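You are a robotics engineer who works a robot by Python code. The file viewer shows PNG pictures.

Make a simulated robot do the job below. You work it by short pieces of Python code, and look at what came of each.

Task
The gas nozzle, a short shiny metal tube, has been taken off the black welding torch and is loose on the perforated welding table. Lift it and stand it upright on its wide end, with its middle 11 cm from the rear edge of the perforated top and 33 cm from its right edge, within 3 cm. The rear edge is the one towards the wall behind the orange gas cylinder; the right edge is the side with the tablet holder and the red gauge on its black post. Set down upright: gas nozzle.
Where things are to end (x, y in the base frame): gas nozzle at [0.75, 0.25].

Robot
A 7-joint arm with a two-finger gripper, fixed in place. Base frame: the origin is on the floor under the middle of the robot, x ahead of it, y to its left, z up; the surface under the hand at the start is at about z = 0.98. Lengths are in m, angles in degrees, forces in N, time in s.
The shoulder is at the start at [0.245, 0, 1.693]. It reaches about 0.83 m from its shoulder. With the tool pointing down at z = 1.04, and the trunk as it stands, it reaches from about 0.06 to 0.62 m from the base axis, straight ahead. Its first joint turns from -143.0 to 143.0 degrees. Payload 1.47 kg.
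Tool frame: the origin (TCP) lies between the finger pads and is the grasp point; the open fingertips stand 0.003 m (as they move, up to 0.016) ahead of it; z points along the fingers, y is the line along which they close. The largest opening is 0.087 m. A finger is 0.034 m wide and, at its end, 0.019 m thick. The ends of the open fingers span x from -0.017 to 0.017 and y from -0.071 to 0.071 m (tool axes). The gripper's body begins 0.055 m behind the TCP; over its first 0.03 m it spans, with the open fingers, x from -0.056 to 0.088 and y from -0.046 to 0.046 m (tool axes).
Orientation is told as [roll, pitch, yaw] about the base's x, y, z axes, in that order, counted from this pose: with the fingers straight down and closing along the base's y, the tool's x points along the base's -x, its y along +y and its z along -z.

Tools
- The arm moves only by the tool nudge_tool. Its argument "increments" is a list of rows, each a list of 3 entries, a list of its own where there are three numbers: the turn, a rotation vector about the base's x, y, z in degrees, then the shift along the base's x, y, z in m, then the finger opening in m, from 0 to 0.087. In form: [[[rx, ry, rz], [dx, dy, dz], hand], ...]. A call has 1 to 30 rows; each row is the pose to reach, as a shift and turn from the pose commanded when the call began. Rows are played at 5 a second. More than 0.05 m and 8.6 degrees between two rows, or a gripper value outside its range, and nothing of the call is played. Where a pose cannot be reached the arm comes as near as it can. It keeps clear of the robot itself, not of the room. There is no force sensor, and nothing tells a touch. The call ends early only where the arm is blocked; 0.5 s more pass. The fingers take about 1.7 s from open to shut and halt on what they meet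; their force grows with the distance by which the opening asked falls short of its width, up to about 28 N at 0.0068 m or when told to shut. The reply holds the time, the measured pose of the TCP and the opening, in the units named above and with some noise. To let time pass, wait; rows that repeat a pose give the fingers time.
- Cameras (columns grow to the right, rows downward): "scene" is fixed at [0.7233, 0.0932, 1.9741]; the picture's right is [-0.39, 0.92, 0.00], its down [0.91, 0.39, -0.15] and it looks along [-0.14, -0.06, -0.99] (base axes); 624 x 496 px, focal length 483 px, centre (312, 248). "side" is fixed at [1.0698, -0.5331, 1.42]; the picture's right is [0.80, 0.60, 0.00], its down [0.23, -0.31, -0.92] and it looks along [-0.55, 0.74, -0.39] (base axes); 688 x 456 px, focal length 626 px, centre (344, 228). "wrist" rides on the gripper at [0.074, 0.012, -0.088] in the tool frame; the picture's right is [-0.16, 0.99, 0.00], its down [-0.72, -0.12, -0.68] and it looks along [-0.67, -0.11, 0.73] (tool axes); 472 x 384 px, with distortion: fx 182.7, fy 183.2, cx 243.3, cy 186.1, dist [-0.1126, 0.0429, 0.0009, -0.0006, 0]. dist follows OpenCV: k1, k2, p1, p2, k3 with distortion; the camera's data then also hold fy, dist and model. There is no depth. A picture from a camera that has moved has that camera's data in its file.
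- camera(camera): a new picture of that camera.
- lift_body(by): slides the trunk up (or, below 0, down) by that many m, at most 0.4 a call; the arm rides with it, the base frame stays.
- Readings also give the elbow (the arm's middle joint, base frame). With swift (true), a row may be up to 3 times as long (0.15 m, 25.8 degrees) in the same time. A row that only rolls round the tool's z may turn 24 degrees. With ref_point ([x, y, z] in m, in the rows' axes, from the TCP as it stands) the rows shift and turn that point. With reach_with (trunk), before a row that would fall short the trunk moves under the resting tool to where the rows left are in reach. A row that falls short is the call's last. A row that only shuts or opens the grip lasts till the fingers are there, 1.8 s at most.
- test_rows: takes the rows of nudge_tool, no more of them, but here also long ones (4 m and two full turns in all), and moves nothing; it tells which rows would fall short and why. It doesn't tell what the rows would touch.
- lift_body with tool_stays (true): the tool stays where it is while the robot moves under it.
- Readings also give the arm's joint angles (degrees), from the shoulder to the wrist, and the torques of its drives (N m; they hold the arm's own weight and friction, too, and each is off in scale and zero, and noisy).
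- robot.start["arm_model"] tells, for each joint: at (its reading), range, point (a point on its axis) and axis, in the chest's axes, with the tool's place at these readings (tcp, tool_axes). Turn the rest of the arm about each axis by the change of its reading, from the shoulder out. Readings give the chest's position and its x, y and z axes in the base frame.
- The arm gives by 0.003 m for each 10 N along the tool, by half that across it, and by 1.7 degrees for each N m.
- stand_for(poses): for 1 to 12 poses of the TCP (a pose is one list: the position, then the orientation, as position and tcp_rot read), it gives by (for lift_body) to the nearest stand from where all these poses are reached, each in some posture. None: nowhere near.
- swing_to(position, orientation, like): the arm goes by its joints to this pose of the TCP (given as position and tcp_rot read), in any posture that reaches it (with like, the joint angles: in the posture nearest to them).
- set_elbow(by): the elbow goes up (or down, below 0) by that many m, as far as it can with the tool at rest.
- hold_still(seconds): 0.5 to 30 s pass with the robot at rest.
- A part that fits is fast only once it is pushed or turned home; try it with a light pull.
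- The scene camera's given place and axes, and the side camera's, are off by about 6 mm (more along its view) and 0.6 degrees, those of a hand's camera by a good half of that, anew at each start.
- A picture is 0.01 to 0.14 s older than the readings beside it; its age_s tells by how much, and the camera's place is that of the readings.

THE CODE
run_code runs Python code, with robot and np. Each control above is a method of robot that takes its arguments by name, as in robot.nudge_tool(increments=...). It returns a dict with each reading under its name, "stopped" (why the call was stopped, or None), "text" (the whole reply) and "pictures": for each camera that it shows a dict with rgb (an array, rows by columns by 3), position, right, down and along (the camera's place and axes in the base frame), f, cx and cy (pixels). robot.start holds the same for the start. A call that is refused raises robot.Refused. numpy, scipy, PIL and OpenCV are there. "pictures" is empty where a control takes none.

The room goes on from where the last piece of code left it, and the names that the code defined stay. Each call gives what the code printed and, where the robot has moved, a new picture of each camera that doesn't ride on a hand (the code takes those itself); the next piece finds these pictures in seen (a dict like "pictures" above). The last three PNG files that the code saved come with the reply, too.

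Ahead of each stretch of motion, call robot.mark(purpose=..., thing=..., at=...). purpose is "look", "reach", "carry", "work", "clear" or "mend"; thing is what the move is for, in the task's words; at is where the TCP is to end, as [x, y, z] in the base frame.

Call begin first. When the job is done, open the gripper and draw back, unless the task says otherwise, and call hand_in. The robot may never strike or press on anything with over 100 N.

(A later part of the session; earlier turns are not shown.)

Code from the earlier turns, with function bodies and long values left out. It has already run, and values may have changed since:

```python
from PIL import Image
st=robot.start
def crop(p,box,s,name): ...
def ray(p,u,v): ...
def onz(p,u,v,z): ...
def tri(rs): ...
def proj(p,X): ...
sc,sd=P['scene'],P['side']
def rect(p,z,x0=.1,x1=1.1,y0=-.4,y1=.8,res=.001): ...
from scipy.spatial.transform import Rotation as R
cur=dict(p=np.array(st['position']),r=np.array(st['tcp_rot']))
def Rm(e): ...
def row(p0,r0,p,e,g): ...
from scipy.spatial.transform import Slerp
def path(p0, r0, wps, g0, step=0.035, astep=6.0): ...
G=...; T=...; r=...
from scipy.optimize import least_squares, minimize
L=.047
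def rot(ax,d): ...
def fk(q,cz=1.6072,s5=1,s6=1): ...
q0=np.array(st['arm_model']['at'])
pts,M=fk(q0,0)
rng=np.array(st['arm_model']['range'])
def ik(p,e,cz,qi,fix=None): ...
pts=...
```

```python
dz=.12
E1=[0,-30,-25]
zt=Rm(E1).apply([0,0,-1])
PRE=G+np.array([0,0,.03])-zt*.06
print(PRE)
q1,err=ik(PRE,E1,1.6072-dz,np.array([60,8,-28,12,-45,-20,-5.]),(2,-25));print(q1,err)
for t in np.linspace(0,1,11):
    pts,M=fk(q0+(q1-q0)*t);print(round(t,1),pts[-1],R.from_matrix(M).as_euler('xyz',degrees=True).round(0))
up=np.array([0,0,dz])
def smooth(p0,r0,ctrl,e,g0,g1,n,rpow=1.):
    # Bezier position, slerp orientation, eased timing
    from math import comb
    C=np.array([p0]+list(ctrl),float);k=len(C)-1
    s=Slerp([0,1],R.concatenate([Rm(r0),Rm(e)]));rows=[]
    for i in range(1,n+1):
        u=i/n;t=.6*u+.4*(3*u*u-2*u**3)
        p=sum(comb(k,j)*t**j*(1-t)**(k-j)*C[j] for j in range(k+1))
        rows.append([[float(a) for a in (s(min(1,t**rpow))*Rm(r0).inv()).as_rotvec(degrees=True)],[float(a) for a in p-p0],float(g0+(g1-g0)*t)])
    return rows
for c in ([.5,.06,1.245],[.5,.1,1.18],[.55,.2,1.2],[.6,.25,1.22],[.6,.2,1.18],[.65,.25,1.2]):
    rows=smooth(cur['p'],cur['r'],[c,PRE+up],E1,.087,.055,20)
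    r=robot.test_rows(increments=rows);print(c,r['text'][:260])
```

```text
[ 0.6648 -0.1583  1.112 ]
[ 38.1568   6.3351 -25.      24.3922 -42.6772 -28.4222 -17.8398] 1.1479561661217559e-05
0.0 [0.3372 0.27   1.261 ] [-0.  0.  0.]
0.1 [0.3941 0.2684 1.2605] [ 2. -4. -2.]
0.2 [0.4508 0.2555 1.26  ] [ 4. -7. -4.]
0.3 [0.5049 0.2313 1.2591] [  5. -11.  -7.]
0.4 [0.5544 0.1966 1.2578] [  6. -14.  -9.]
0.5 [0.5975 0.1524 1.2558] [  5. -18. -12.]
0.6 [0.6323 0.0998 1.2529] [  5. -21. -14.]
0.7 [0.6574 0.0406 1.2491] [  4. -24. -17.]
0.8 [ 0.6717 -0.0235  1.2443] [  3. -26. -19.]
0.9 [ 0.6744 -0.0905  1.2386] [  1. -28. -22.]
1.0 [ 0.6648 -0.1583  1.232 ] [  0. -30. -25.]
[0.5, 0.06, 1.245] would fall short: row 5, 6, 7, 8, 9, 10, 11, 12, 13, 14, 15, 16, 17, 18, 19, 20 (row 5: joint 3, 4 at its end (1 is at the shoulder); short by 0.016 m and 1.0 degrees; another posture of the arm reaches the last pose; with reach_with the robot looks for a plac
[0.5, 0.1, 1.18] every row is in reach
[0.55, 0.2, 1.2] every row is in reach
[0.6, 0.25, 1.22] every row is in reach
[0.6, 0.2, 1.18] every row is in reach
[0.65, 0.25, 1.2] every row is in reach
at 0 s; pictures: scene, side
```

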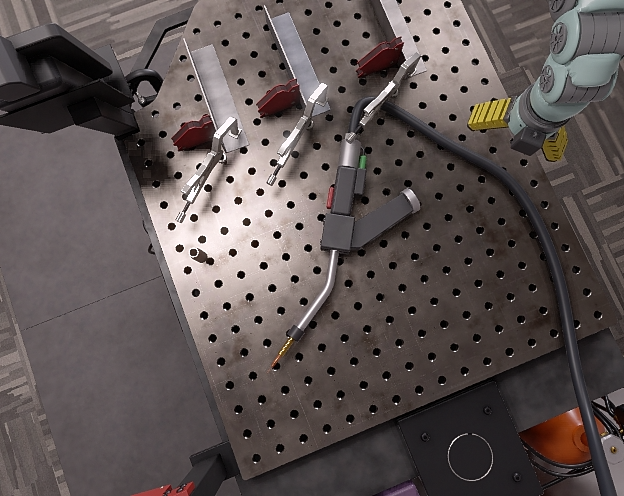

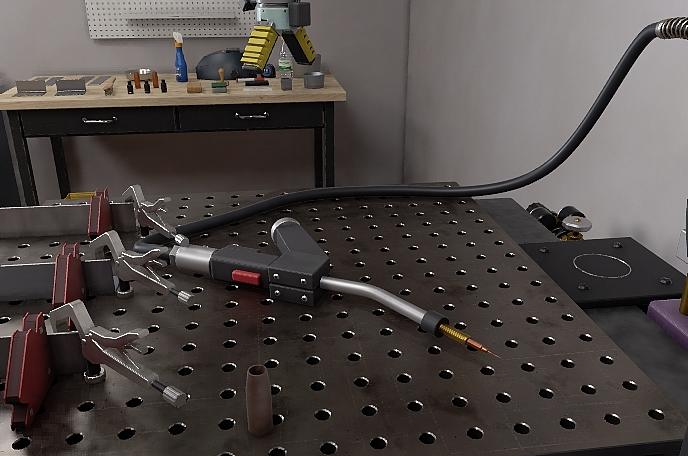

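```python
rows=smooth(cur['p'],cur['r'],[[.57,.18,1.22],PRE+up],E1,.087,.058,20)
t=robot.test_rows(increments=rows);print(t['text'])
if t['text'].startswith('every'):
    robot.mark(purpose='reach',thing='gas nozzle',at=[float(a) for a in G])
    r=robot.nudge_tool(increments=rows);print(r['text'])
    cmd=dict(p=PRE+up,r=np.array(E1,float))
    w1=robot.camera(camera='wrist')['pictures']['wrist']
    Image.fromarray(w1['rgb']).resize((944,768),Image.BICUBIC).save('a.png')
```

```text
every row is in reach
t: 5.2
position: [0.6682, -0.1582, 1.2343]
tcp_rot: [0.2, -29.8, -24.8]
finger_gap: 0.0592
joint angles: [35.3, 6.8, -22.0, 24.8, -38.0, -29.4, -15.6]
joint torques: [-0.03, 9.71, -2.9, 2.74, 0.09, 0.57, 0.08]
elbow: [0.4511, -0.012, 1.3731]
joints allow a turn about the tool's z of: [190.0, -200.0]
trunk travel left (down, up): [-0.983, 0.257]
chest position: [0.0001, -0.0, 1.6072]
chest axes: [[1.0, 0.0, 0.0], [0.0, 1.0, 0.0], [0.0, 0.0, 1.0]]
at 5 s; pictures: scene, side, a.png
```

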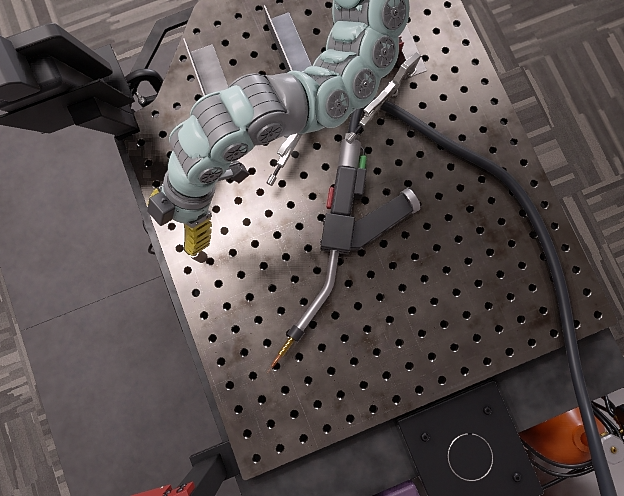

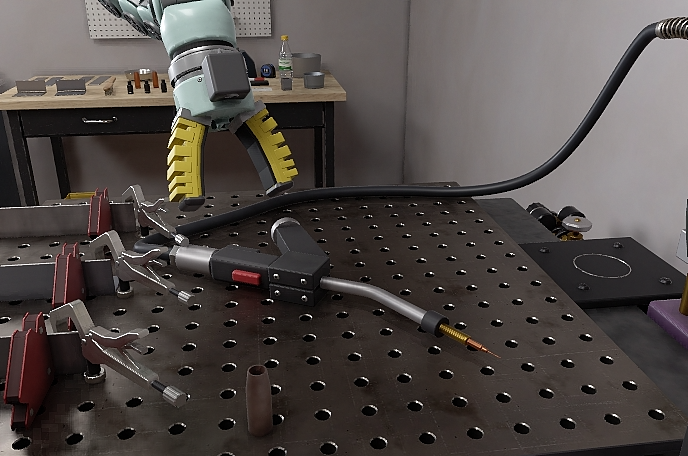

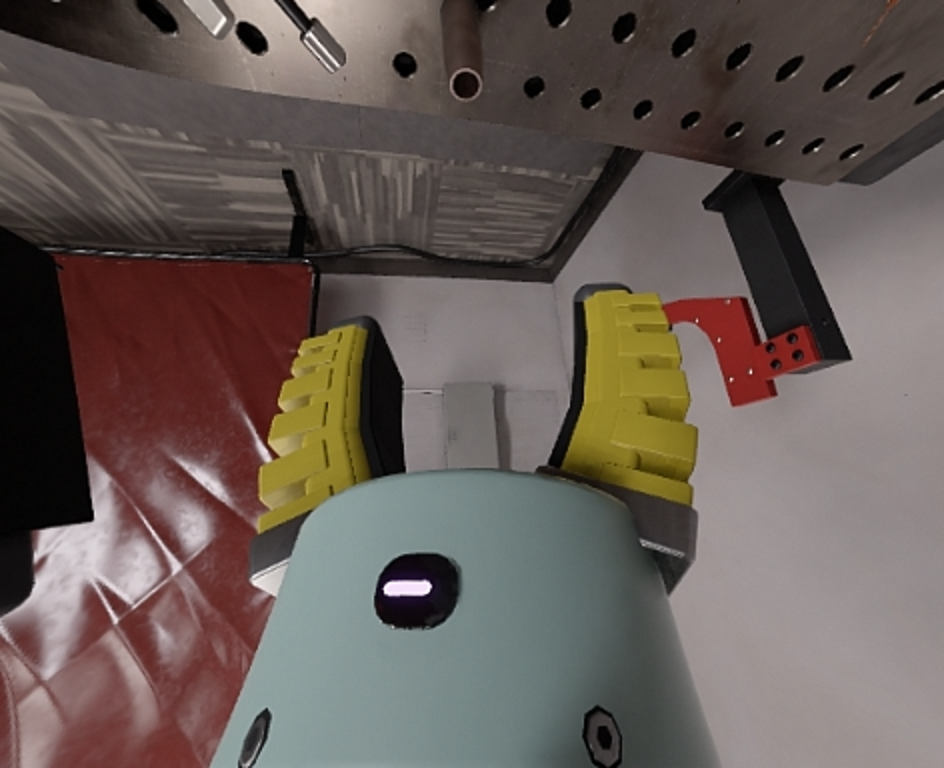

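```python
print(tri([ray(w1,465/2-.25,84/2-.25),ray(sd,256.6,369.8),ray(sc,192.9,252)]), onz(w1,465/2-.25,84/2-.25,1.0506))
r=robot.lift_body(by=-.12);print(r['text'])
w2=robot.camera(camera='wrist')['pictures']['wrist']
Image.fromarray(w2['rgb']).resize((1416,1152),Image.BICUBIC).save('a.png')
```

```text
(array([ 0.6935, -0.1718,  1.0531]), [np.float64(0.0026498320128507686), np.float64(0.0015244394142606191), np.float64(0.002703867114831056)]) [ 0.6963 -0.1752  1.0506]
t: 7.8
position: [0.6676, -0.1577, 1.1146]
tcp_rot: [0.3, -29.8, -24.9]
finger_gap: 0.0592
joint angles: [36.7, 6.7, -23.5, 24.5, -40.3, -29.0, -16.5]
joint torques: [-0.04, 9.27, -2.84, 2.21, 0.21, 0.46, 0.0]
elbow: [0.4519, -0.0092, 1.2615]
trunk travel left (down, up): [-0.863, 0.377]
chest position: [0.0007, 0.0005, 1.4894]
chest axes: [[1.0, 0.0, 0.0], [0.0, 1.0, 0.0], [0.0, 0.0, 1.0]]
at 8 s; pictures: scene, side, a.png
```

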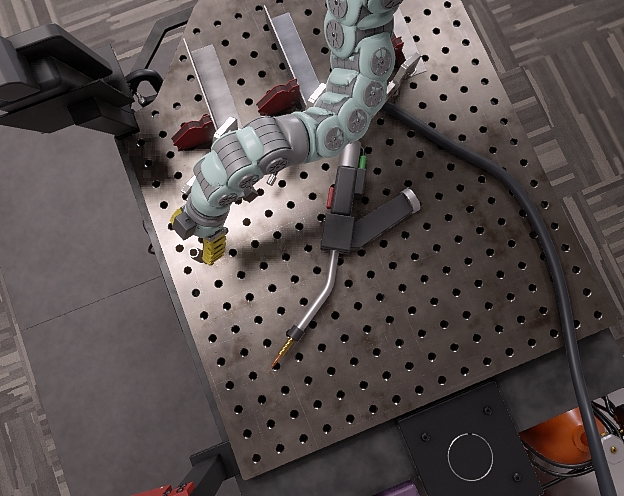

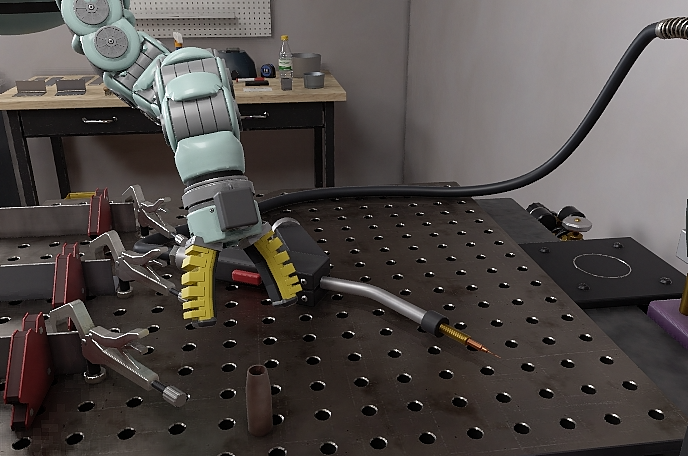

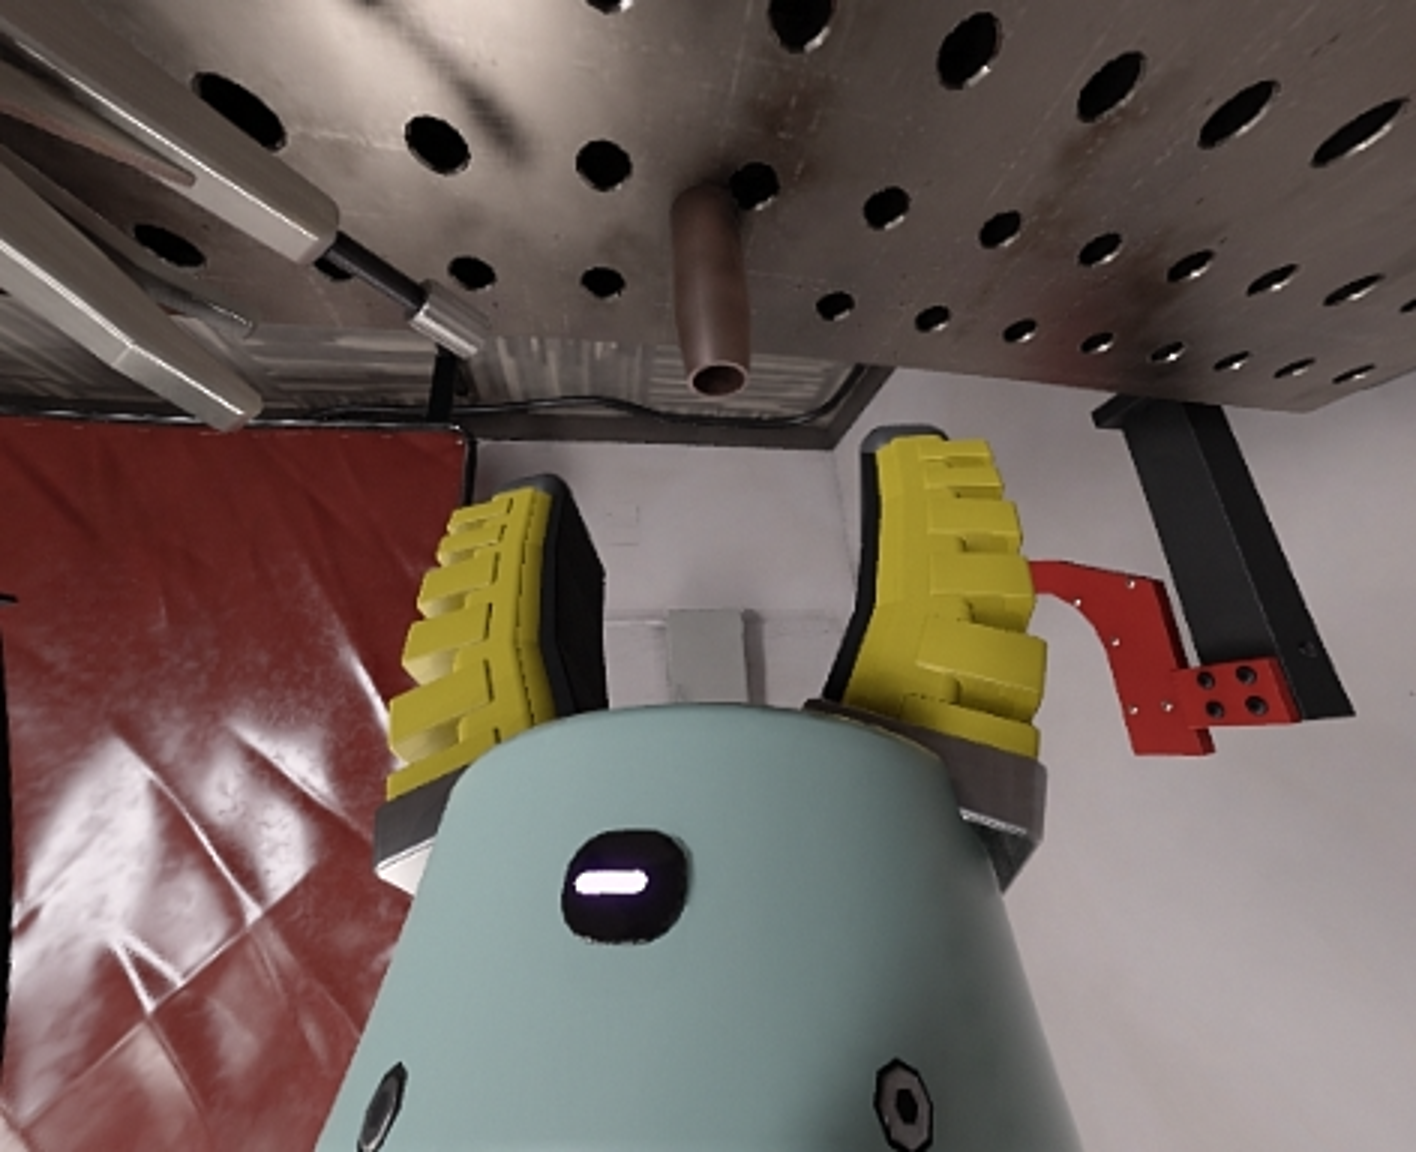

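```python
rt=ray(w2,718/3-.33,377/3-.33)
print('all',tri([rt,ray(w1,465/2-.25,84/2-.25),ray(sd,256.6,369.8),ray(sc,192.9,252)]))
print('wrist only',tri([rt,ray(w1,465/2-.25,84/2-.25)]))
print('w2+scene',tri([rt,ray(sc,192.9,252)]),'w2+side',tri([rt,ray(sd,256.6,369.8)]))
print('base',onz(w2,706/3-.33,208/3-.33,.98))
tp=np.array(r['position']);Mt=Rm(r['tcp_rot']).as_matrix()@np.diag([-1,1,-1.])
from PIL import ImageDraw
def overlay(p,pts,box,s,name):
    im=Image.fromarray(np.asarray(p['rgb']).astype(np.uint8)).crop(box);im=im.resize((im.width*s,im.height*s),Image.BICUBIC);d=ImageDraw.Draw(im)
    for u,v in proj(p,pts):
        x=(u+.5-box[0])*s;y=(v+.5-box[1])*s;d.ellipse([x-3,y-3,x+3,y+3],fill=(0,255,0))
    im.save(name)
fp=np.array([[0,0,0]]+[[a,b,.012] for a in(-.017,.017) for b in(-.0296,.0296)])@Mt.T+tp
overlay(seen['side'],fp,(160,210,330,350),6,'a.png')
overlay(seen['scene'],fp,(155,190,245,280),10,'b.png')
overlay(w2,fp,(120,100,360,260),5,'c.png')
```

```text
all (array([ 0.6935, -0.172 ,  1.0532]), [np.float64(0.0003742613248774439), np.float64(0.00247198127856842), np.float64(0.0016391006291798082), np.float64(0.002816034986663927)])
wrist only (array([ 0.6966, -0.1748,  1.0505]), [np.float64(0.0005592307870961532), np.float64(0.0005592307870961582)])
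w2+scene (array([ 0.6913, -0.1701,  1.0553]), [np.float64(0.0007684696785724026), np.float64(0.0007684696785724949)]) w2+side (array([ 0.6949, -0.1723,  1.0527]), [np.float64(0.0006549003787709979), np.float64(0.0006549003787709588)])
base [ 0.6954 -0.1723  0.98  ]
at 8 s; pictures: a.png, b.png, c.png
```

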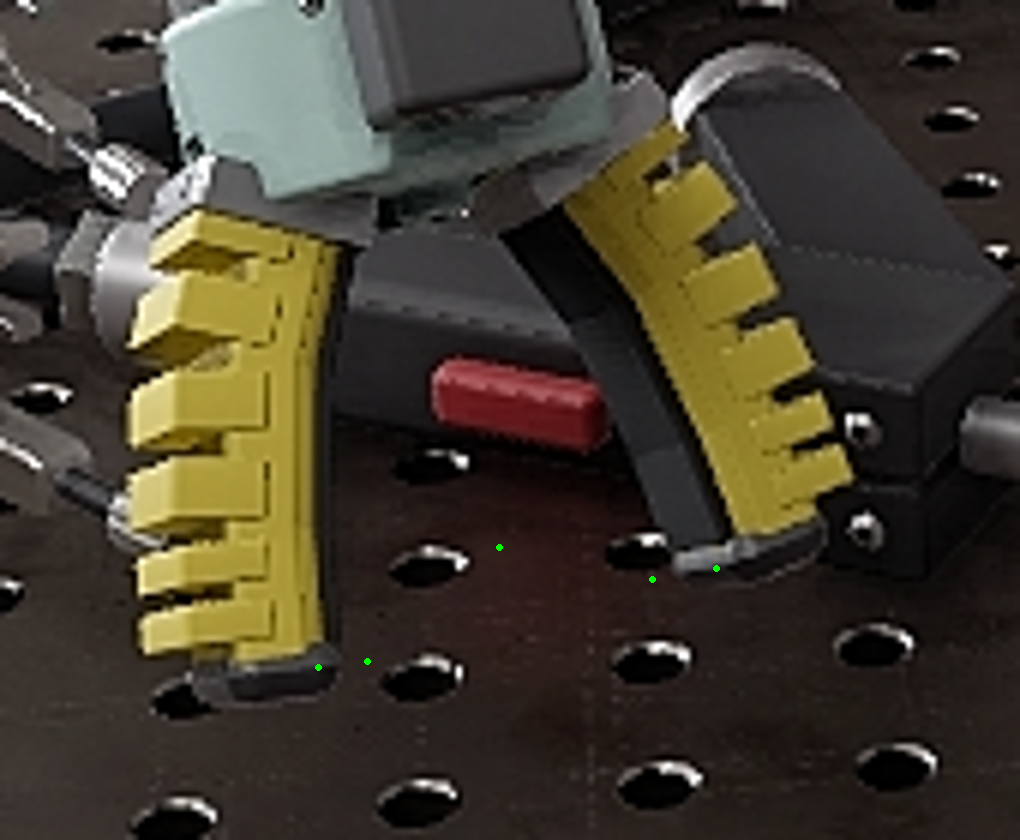

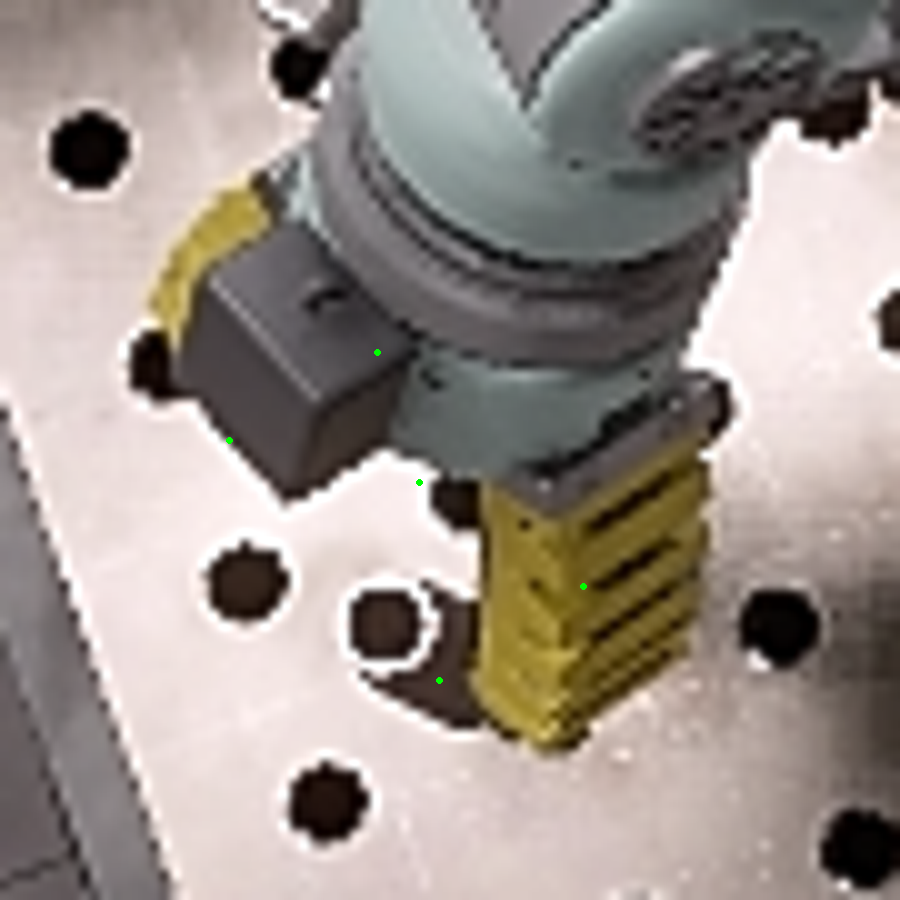

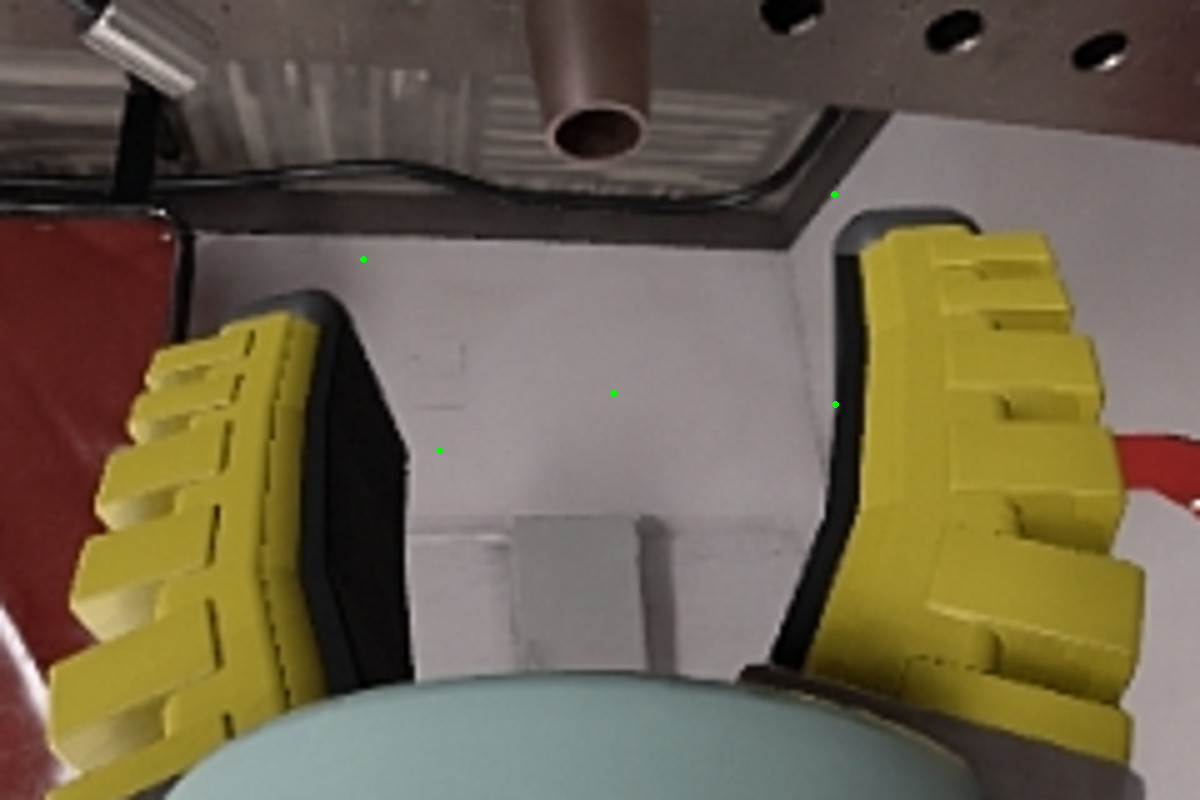

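```python
print('knob',tri([ray(w2,465/3,338/3),ray(w1,333/2,60/2),ray(sd,180,400)]))
p0=np.array([.6678,-.1579,1.1145]);r0=np.array([.25,-29.8,-24.85])
G=np.array([.6918,-.1715,1.032])
rows=smooth(p0,r0,[[.683,-.167,1.075],G],E1,.058,.046,7)
for i,rw in enumerate(rows): rw[2]=max(.046,.058-.004*(i+1))
t=robot.test_rows(increments=rows);print(t['text'])
if t['text'].startswith('every'):
    r=robot.nudge_tool(increments=rows);print(r['text'])
    w3=robot.camera(camera='wrist')['pictures']['wrist']
    s3=robot.camera(camera='side')['pictures']['side']
    tp=np.array(r['position']);Mt=Rm(r['tcp_rot']).as_matrix()@np.diag([-1,1,-1.])
    overlay(w3,np.array([tp,[.6945,-.1728,1.052],[.6945,-.1728,.98]]),(100,60,380,280),4,'a.png')
    overlay(s3,np.array([tp]),(130,280,340,456),5,'b.png')
```

```text
knob (array([ 0.6496, -0.2336,  1.0344]), [np.float64(0.0007371295849231032), np.float64(0.0010302170233374595), np.float64(0.001738771603413112)])
every row is in reach
t: 9.8
position: [0.6911, -0.1709, 1.0319]
tcp_rot: [-0.5, -30.1, -24.9]
finger_gap: 0.0472
joint angles: [46.9, 8.4, -19.9, 15.4, -33.4, -20.8, -4.6]
joint torques: [-0.25, 9.42, -4.45, 3.54, 0.01, 0.61, -0.03]
elbow: [0.4557, -0.0465, 1.2297]
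joints allow a turn about the tool's z of: [170.0, -180.0]
trunk travel left (down, up): [-0.863, 0.377]
chest position: [0.0007, 0.0005, 1.4893]
chest axes: [[1.0, 0.0, -0.0001], [0.0, 1.0, 0.0], [0.0001, 0.0, 1.0]]
at 10 s; pictures: scene, side, a.png, b.png
```

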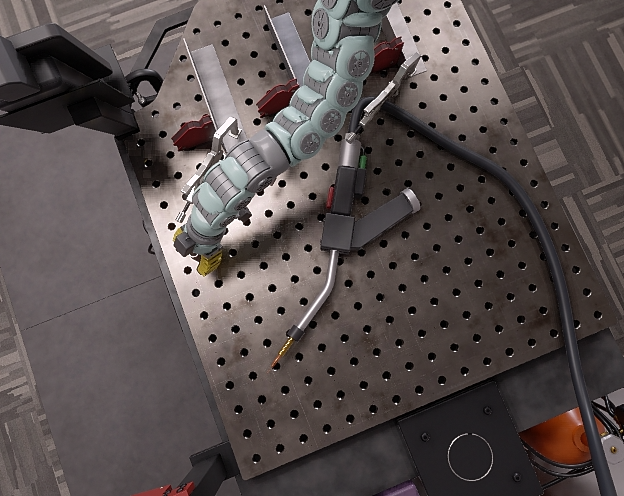

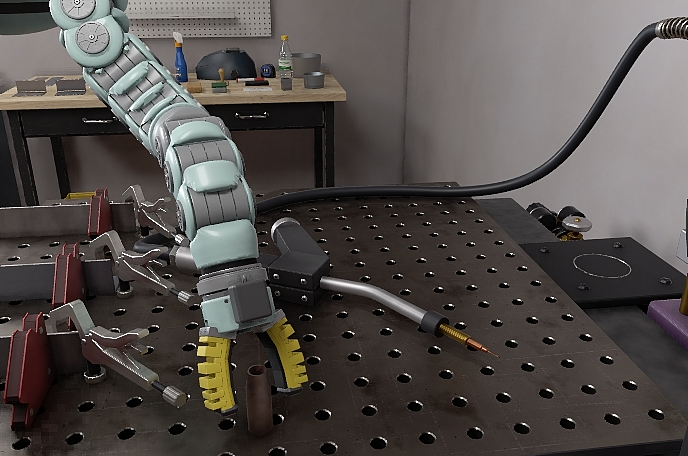

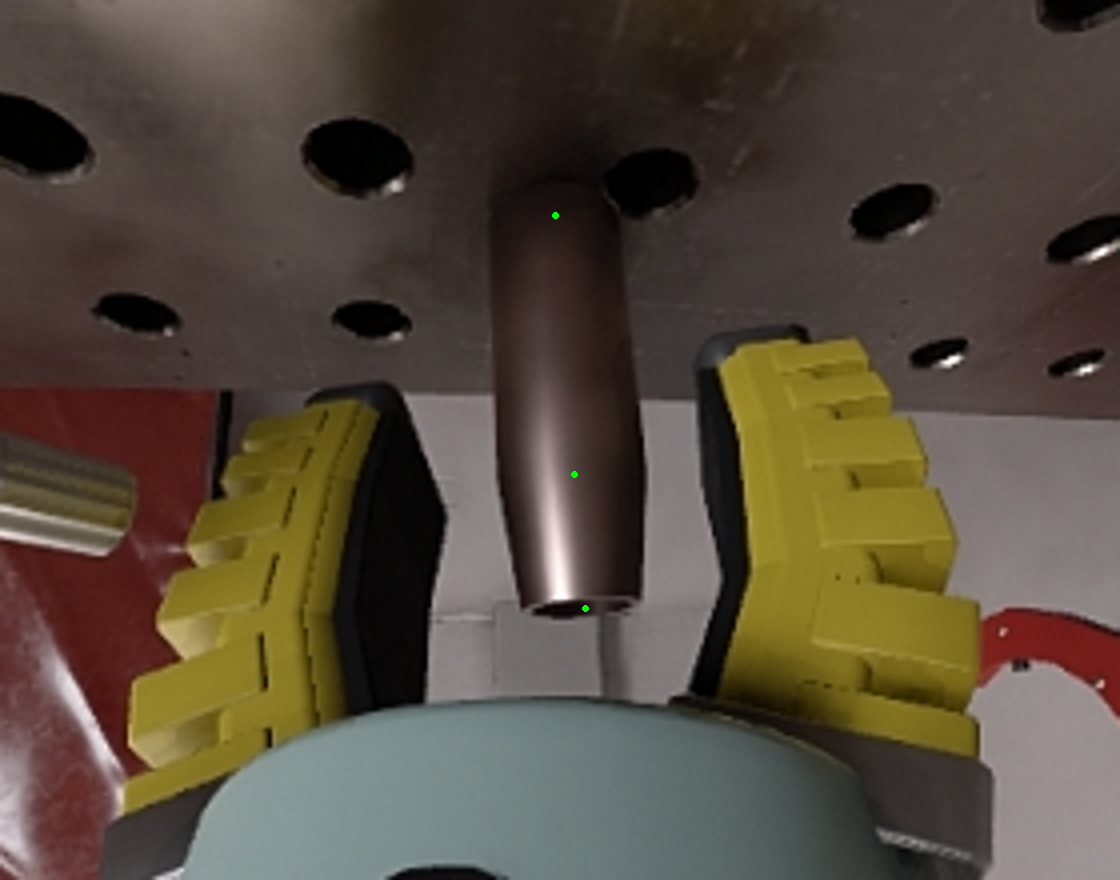

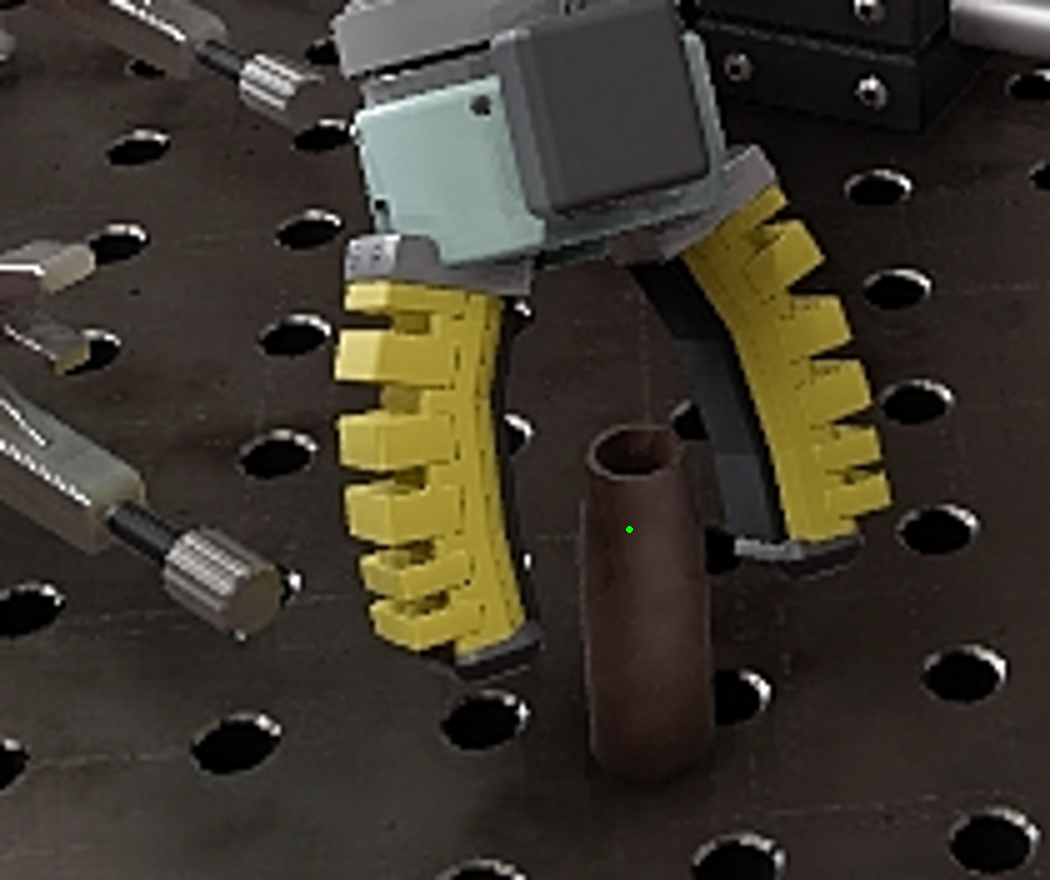

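```python
r=robot.nudge_tool(increments=[[[0,0,0],[0,0,0],.016]]);print(r['text'])
w4=robot.camera(camera='wrist')['pictures']['wrist']
s4=robot.camera(camera='side')['pictures']['side']
tp=np.array(r['position']);rg=r
overlay(w4,np.array([tp,[.6945,-.1728,1.052],[.6945,-.1728,.98]]),(100,60,380,280),4,'a.png')
overlay(s4,np.array([tp]),(130,280,340,456),5,'b.png')
```

```text
t: 12.0
position: [0.6916, -0.1713, 1.0325]
tcp_rot: [-0.4, -30.2, -24.9]
finger_gap: 0.0197
joint angles: [46.9, 8.4, -19.9, 15.5, -33.4, -20.9, -4.8]
joint torques: [0.64, 7.95, -2.85, 1.27, -0.07, -0.03, -0.03]
elbow: [0.4548, -0.0471, 1.2303]
joints allow a turn about the tool's z of: [170.0, -180.0]
trunk travel left (down, up): [-0.863, 0.377]
chest position: [0.0008, 0.0005, 1.4894]
chest axes: [[1.0, 0.0, 0.0002], [0.0, 1.0, 0.0], [-0.0002, 0.0, 1.0]]
at 12 s; pictures: scene, side, a.png, b.png
```

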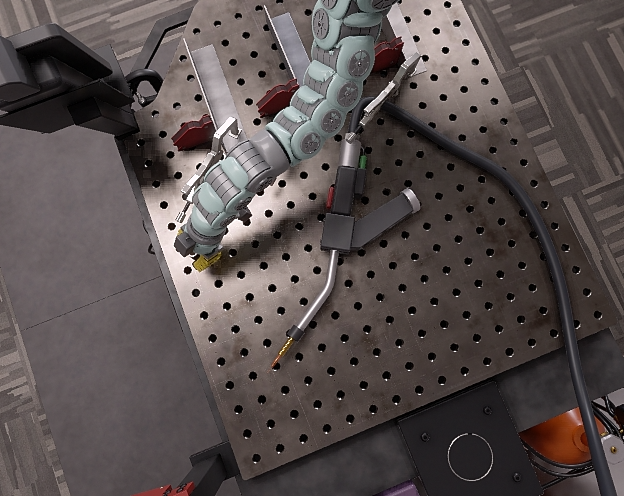

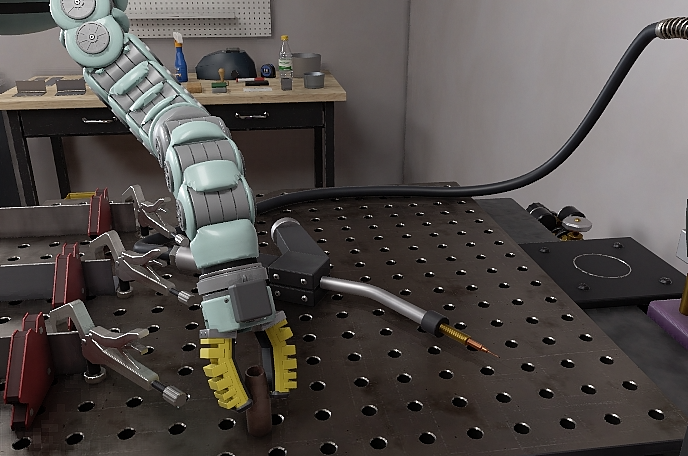

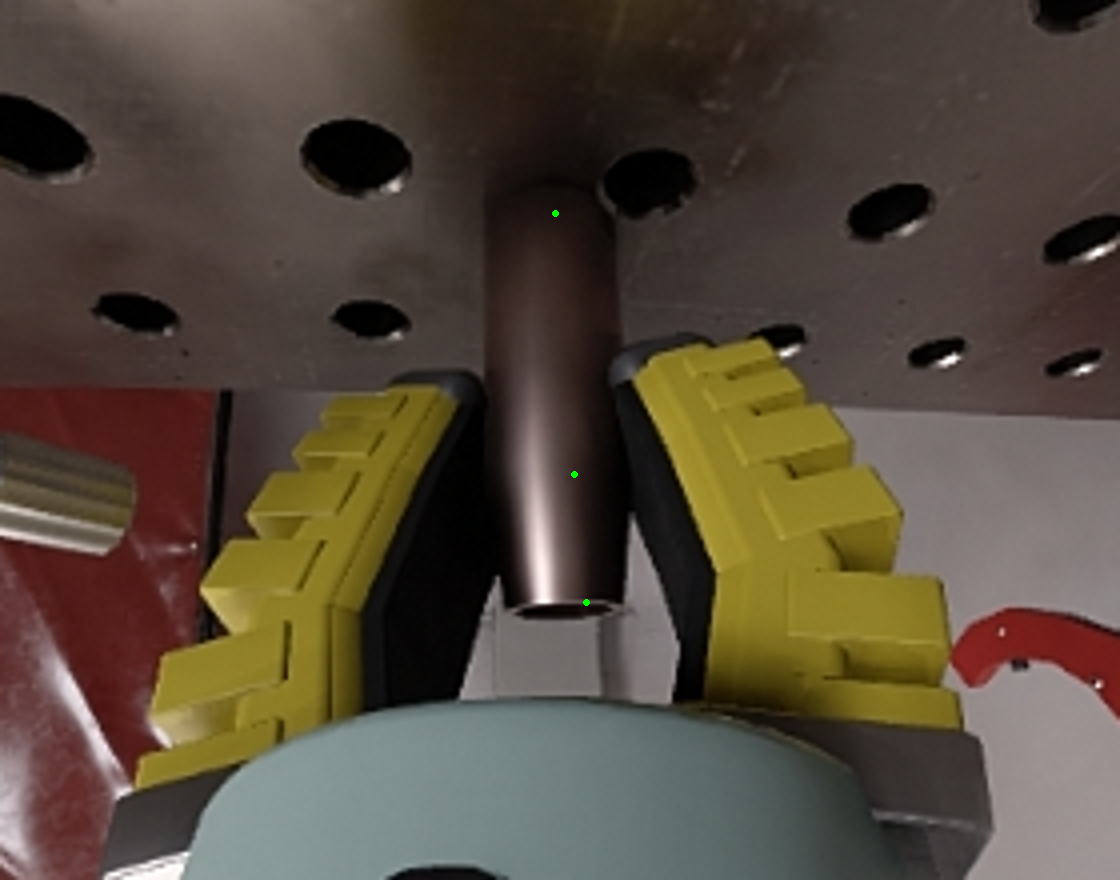

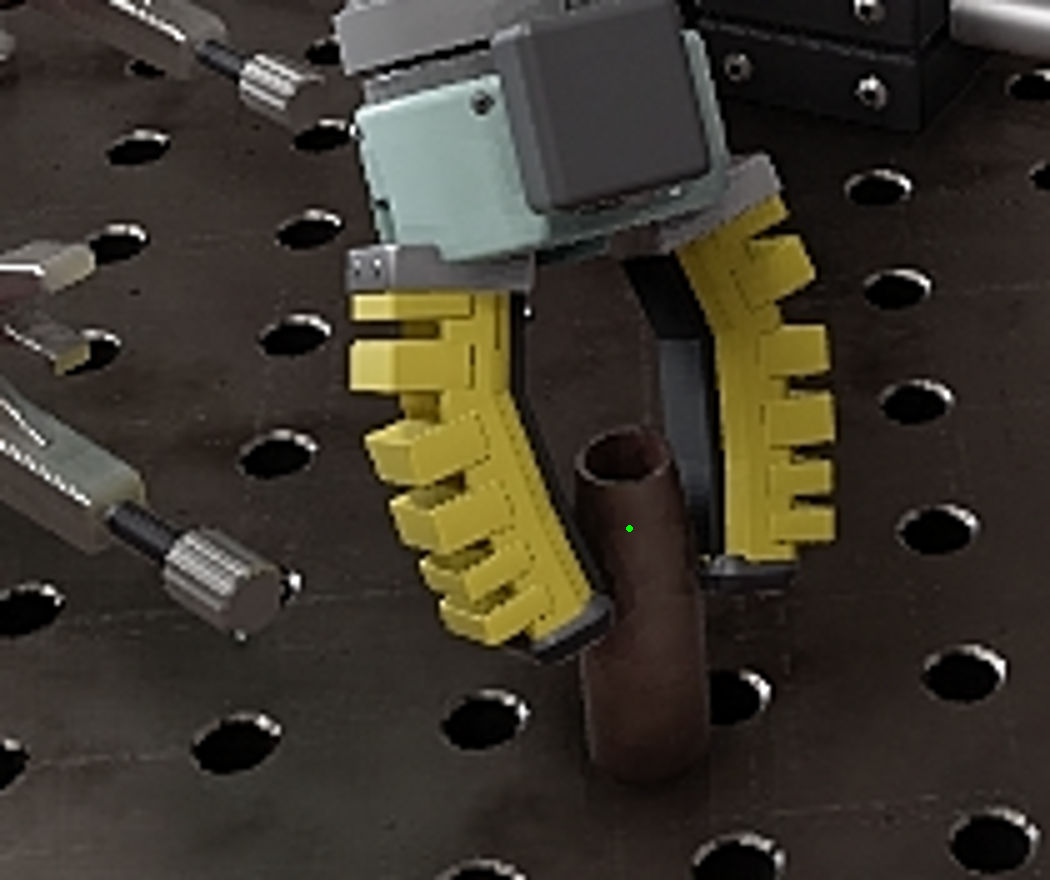

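```python
p0=np.array([.6914,-.1711,1.0322]);r0=np.array([-.45,-30.15,-24.9])
E2=[-.45,-30.15,25.]
ABOVE=np.array([.7493,.2437,1.14])
rows=smooth(p0,r0,[p0+[0,0,.12],[.70,-.13,1.15],[.745,.12,1.15],ABOVE],E2,.016,.016,22,rpow=1.6)
for rw in rows: print(np.round(rw[0],1),np.round(p0+rw[1],3))
t=robot.test_rows(increments=rows);print(t['text'])
if t['text'].startswith('every'):
    robot.mark(purpose='carry',thing='gas nozzle',at=[.7493,.2437,1.032])
    r=robot.nudge_tool(increments=rows);print(r['text'])
    w5=robot.camera(camera='wrist')['pictures']['wrist']
    s5=robot.camera(camera='side')['pictures']['side']
    tp=np.array(r['position'])
    overlay(w5,np.array([tp]),(100,60,380,280),4,'a.png')
    overlay(s5,np.array([tp]),(400,120,580,320),5,'b.png')
```

```text
[0.  0.  0.2] [ 0.691 -0.171  1.046]
[ 0.  -0.   0.6] [ 0.692 -0.17   1.06 ]
[0.  0.  1.3] [ 0.692 -0.168  1.074]
[-0.  -0.   2.2] [ 0.693 -0.164  1.088]
[-0.   0.   3.5] [ 0.694 -0.158  1.1  ]
[0. 0. 5.] [ 0.695 -0.15   1.111]
[-0.  -0.   6.8] [ 0.698 -0.138  1.12 ]
[0.  0.  8.8] [ 0.7   -0.123  1.128]
[-0.  -0.  11.1] [ 0.704 -0.105  1.134]
[ 0.   0.  13.7] [ 0.707 -0.083  1.139]
[-0.  -0.  16.5] [ 0.712 -0.057  1.143]
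[-0.  -0.  19.4] [ 0.716 -0.028  1.145]
[-0.  -0.  22.5] [0.721 0.002 1.146]
[-0.  -0.  25.8] [0.726 0.035 1.147]
[-0.  -0.  29.1] [0.731 0.068 1.147]
[ 0.  -0.  32.4] [0.735 0.1   1.146]
[-0.   0.  35.7] [0.739 0.132 1.146]
[-0.  -0.  38.9] [0.743 0.161 1.145]
[ 0. -0. 42.] [0.745 0.187 1.143]
[ 0.  -0.  44.9] [0.747 0.209 1.142]
[-0.  -0.  47.6] [0.749 0.228 1.141]
[-0.  -0.  49.9] [0.749 0.244 1.14 ]
every row is in reach
t: 16.9
position: [0.749, 0.2417, 1.1414]
tcp_rot: [-0.3, -30.0, 24.7]
finger_gap: 0.0197
joint angles: [12.0, 21.1, -25.3, 5.2, -26.2, -21.1, 11.1]
joint torques: [0.3, 10.48, -3.65, 3.67, -0.13, 0.64, -0.01]
elbow: [0.5184, 0.1086, 1.3388]
joints allow a turn about the tool's z of: [170.0, -190.0]
trunk travel left (down, up): [-0.863, 0.377]
chest position: [0.0, 0.0009, 1.4883]
chest axes: [[1.0, -0.0001, 0.0002], [0.0001, 1.0, 0.0], [-0.0002, 0.0, 1.0]]
at 17 s; pictures: scene, side, a.png, b.png
```

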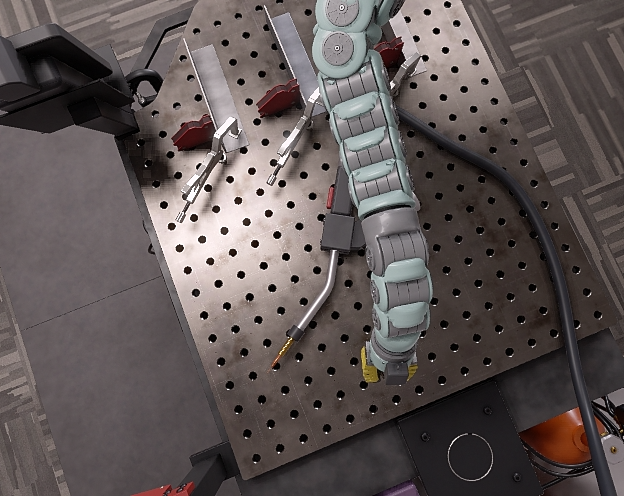

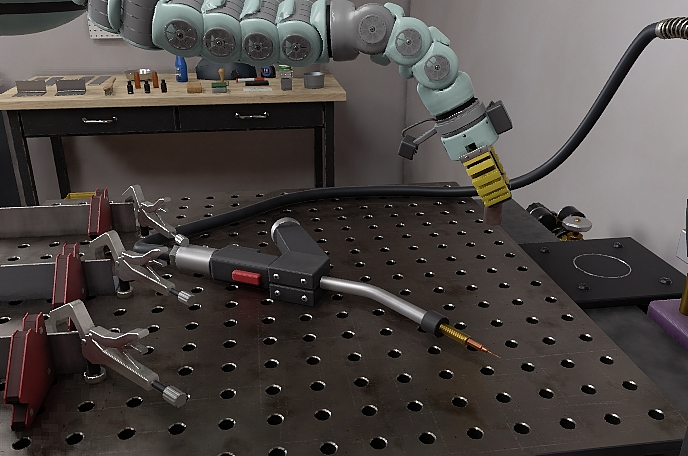

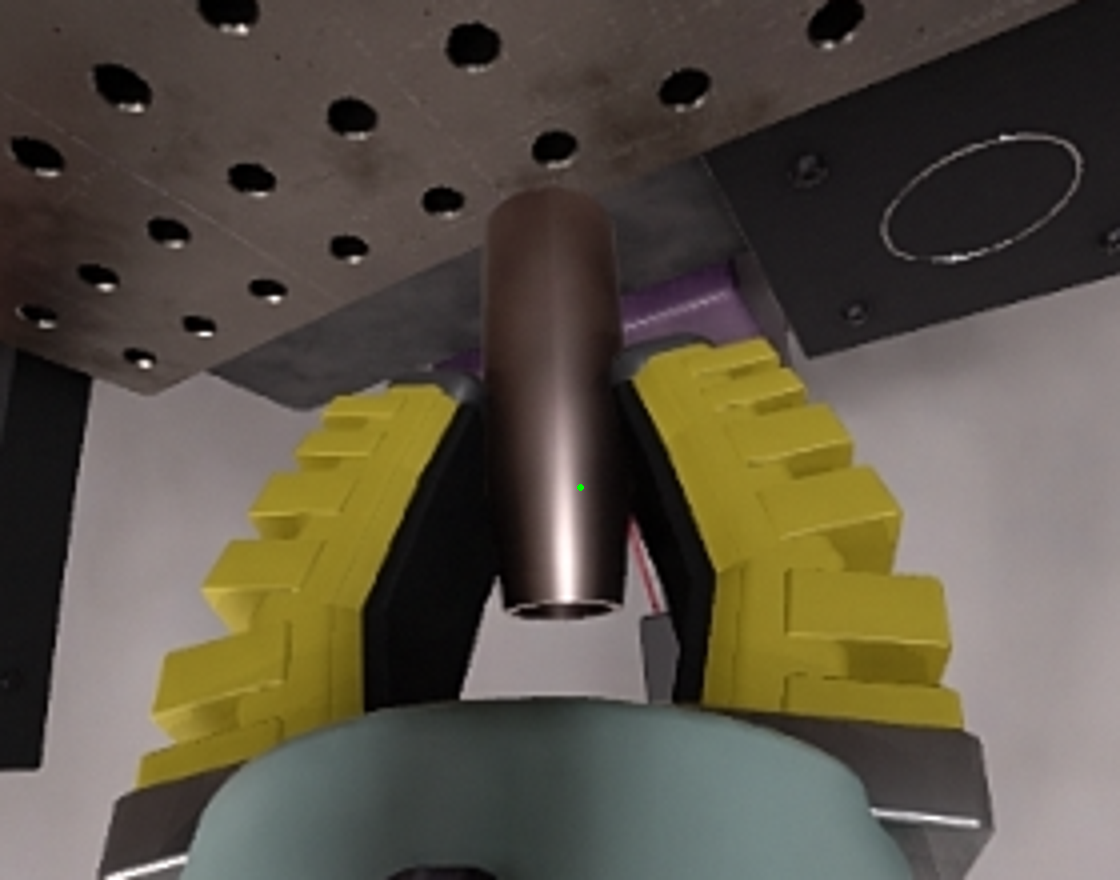

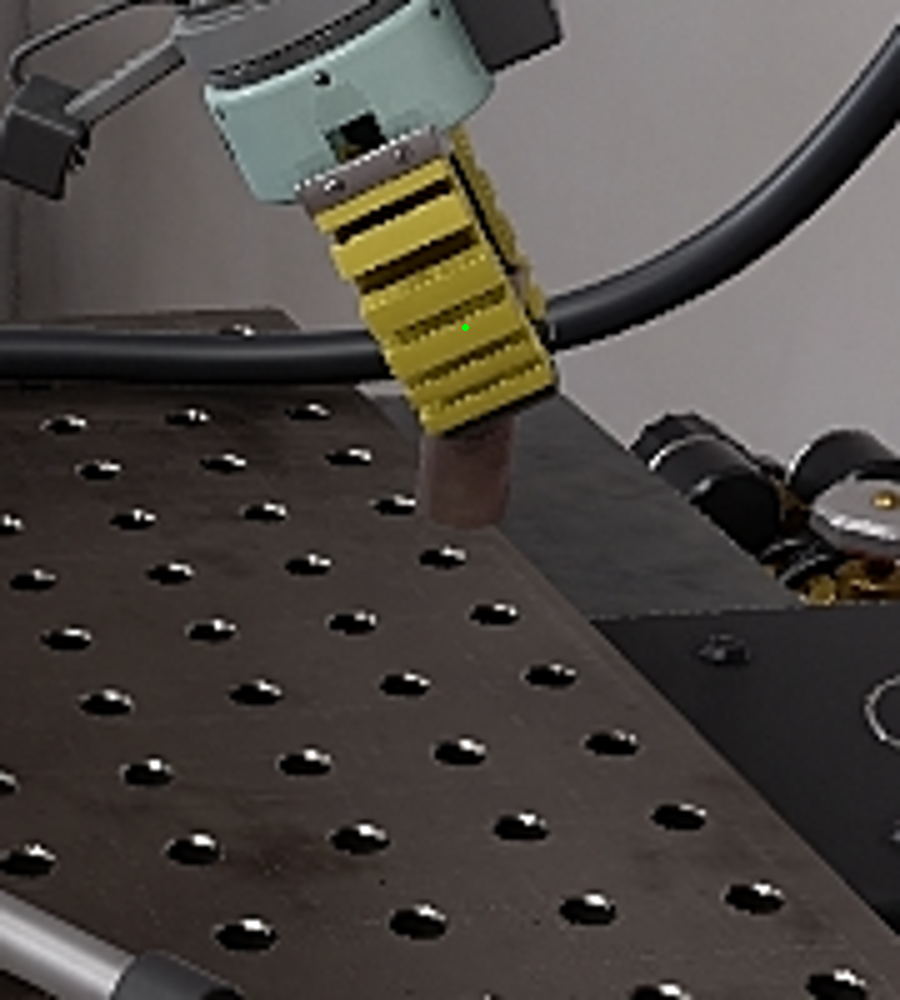

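```python
r=robot.lift_body(by=-.08);print(r['text'])
rs=[robot.camera(camera='wrist') for _ in range(1)]
w6=rs[0]['pictures']['wrist'];print(rs[0].get('position'),rs[0].get('tcp_rot'))
s6=robot.camera(camera='side')['pictures']['side']
ang=np.linspace(0,2*np.pi,12,endpoint=False)
ring=np.c_[.752+.012*np.cos(ang),.245+.012*np.sin(ang),np.full(12,.98)]
overlay(w6,ring,(100,0,380,260),4,'a.png')
overlay(s6,ring,(420,190,560,330),7,'b.png')
```

```text
t: 18.4
position: [0.7491, 0.2423, 1.0607]
tcp_rot: [-0.4, -29.9, 24.8]
finger_gap: 0.0197
joint angles: [12.1, 21.0, -25.5, 5.4, -26.4, -21.4, 10.8]
joint torques: [-0.48, 10.57, -3.29, 4.37, -0.2, 0.72, 0.06]
elbow: [0.5187, 0.107, 1.2597]
trunk travel left (down, up): [-0.783, 0.457]
chest position: [0.0006, 0.0002, 1.4064]
chest axes: [[1.0, 0.0, 0.0], [0.0, 1.0, 0.0], [0.0, 0.0, 1.0]]
None None
at 18 s; pictures: scene, side, a.png, b.png
```

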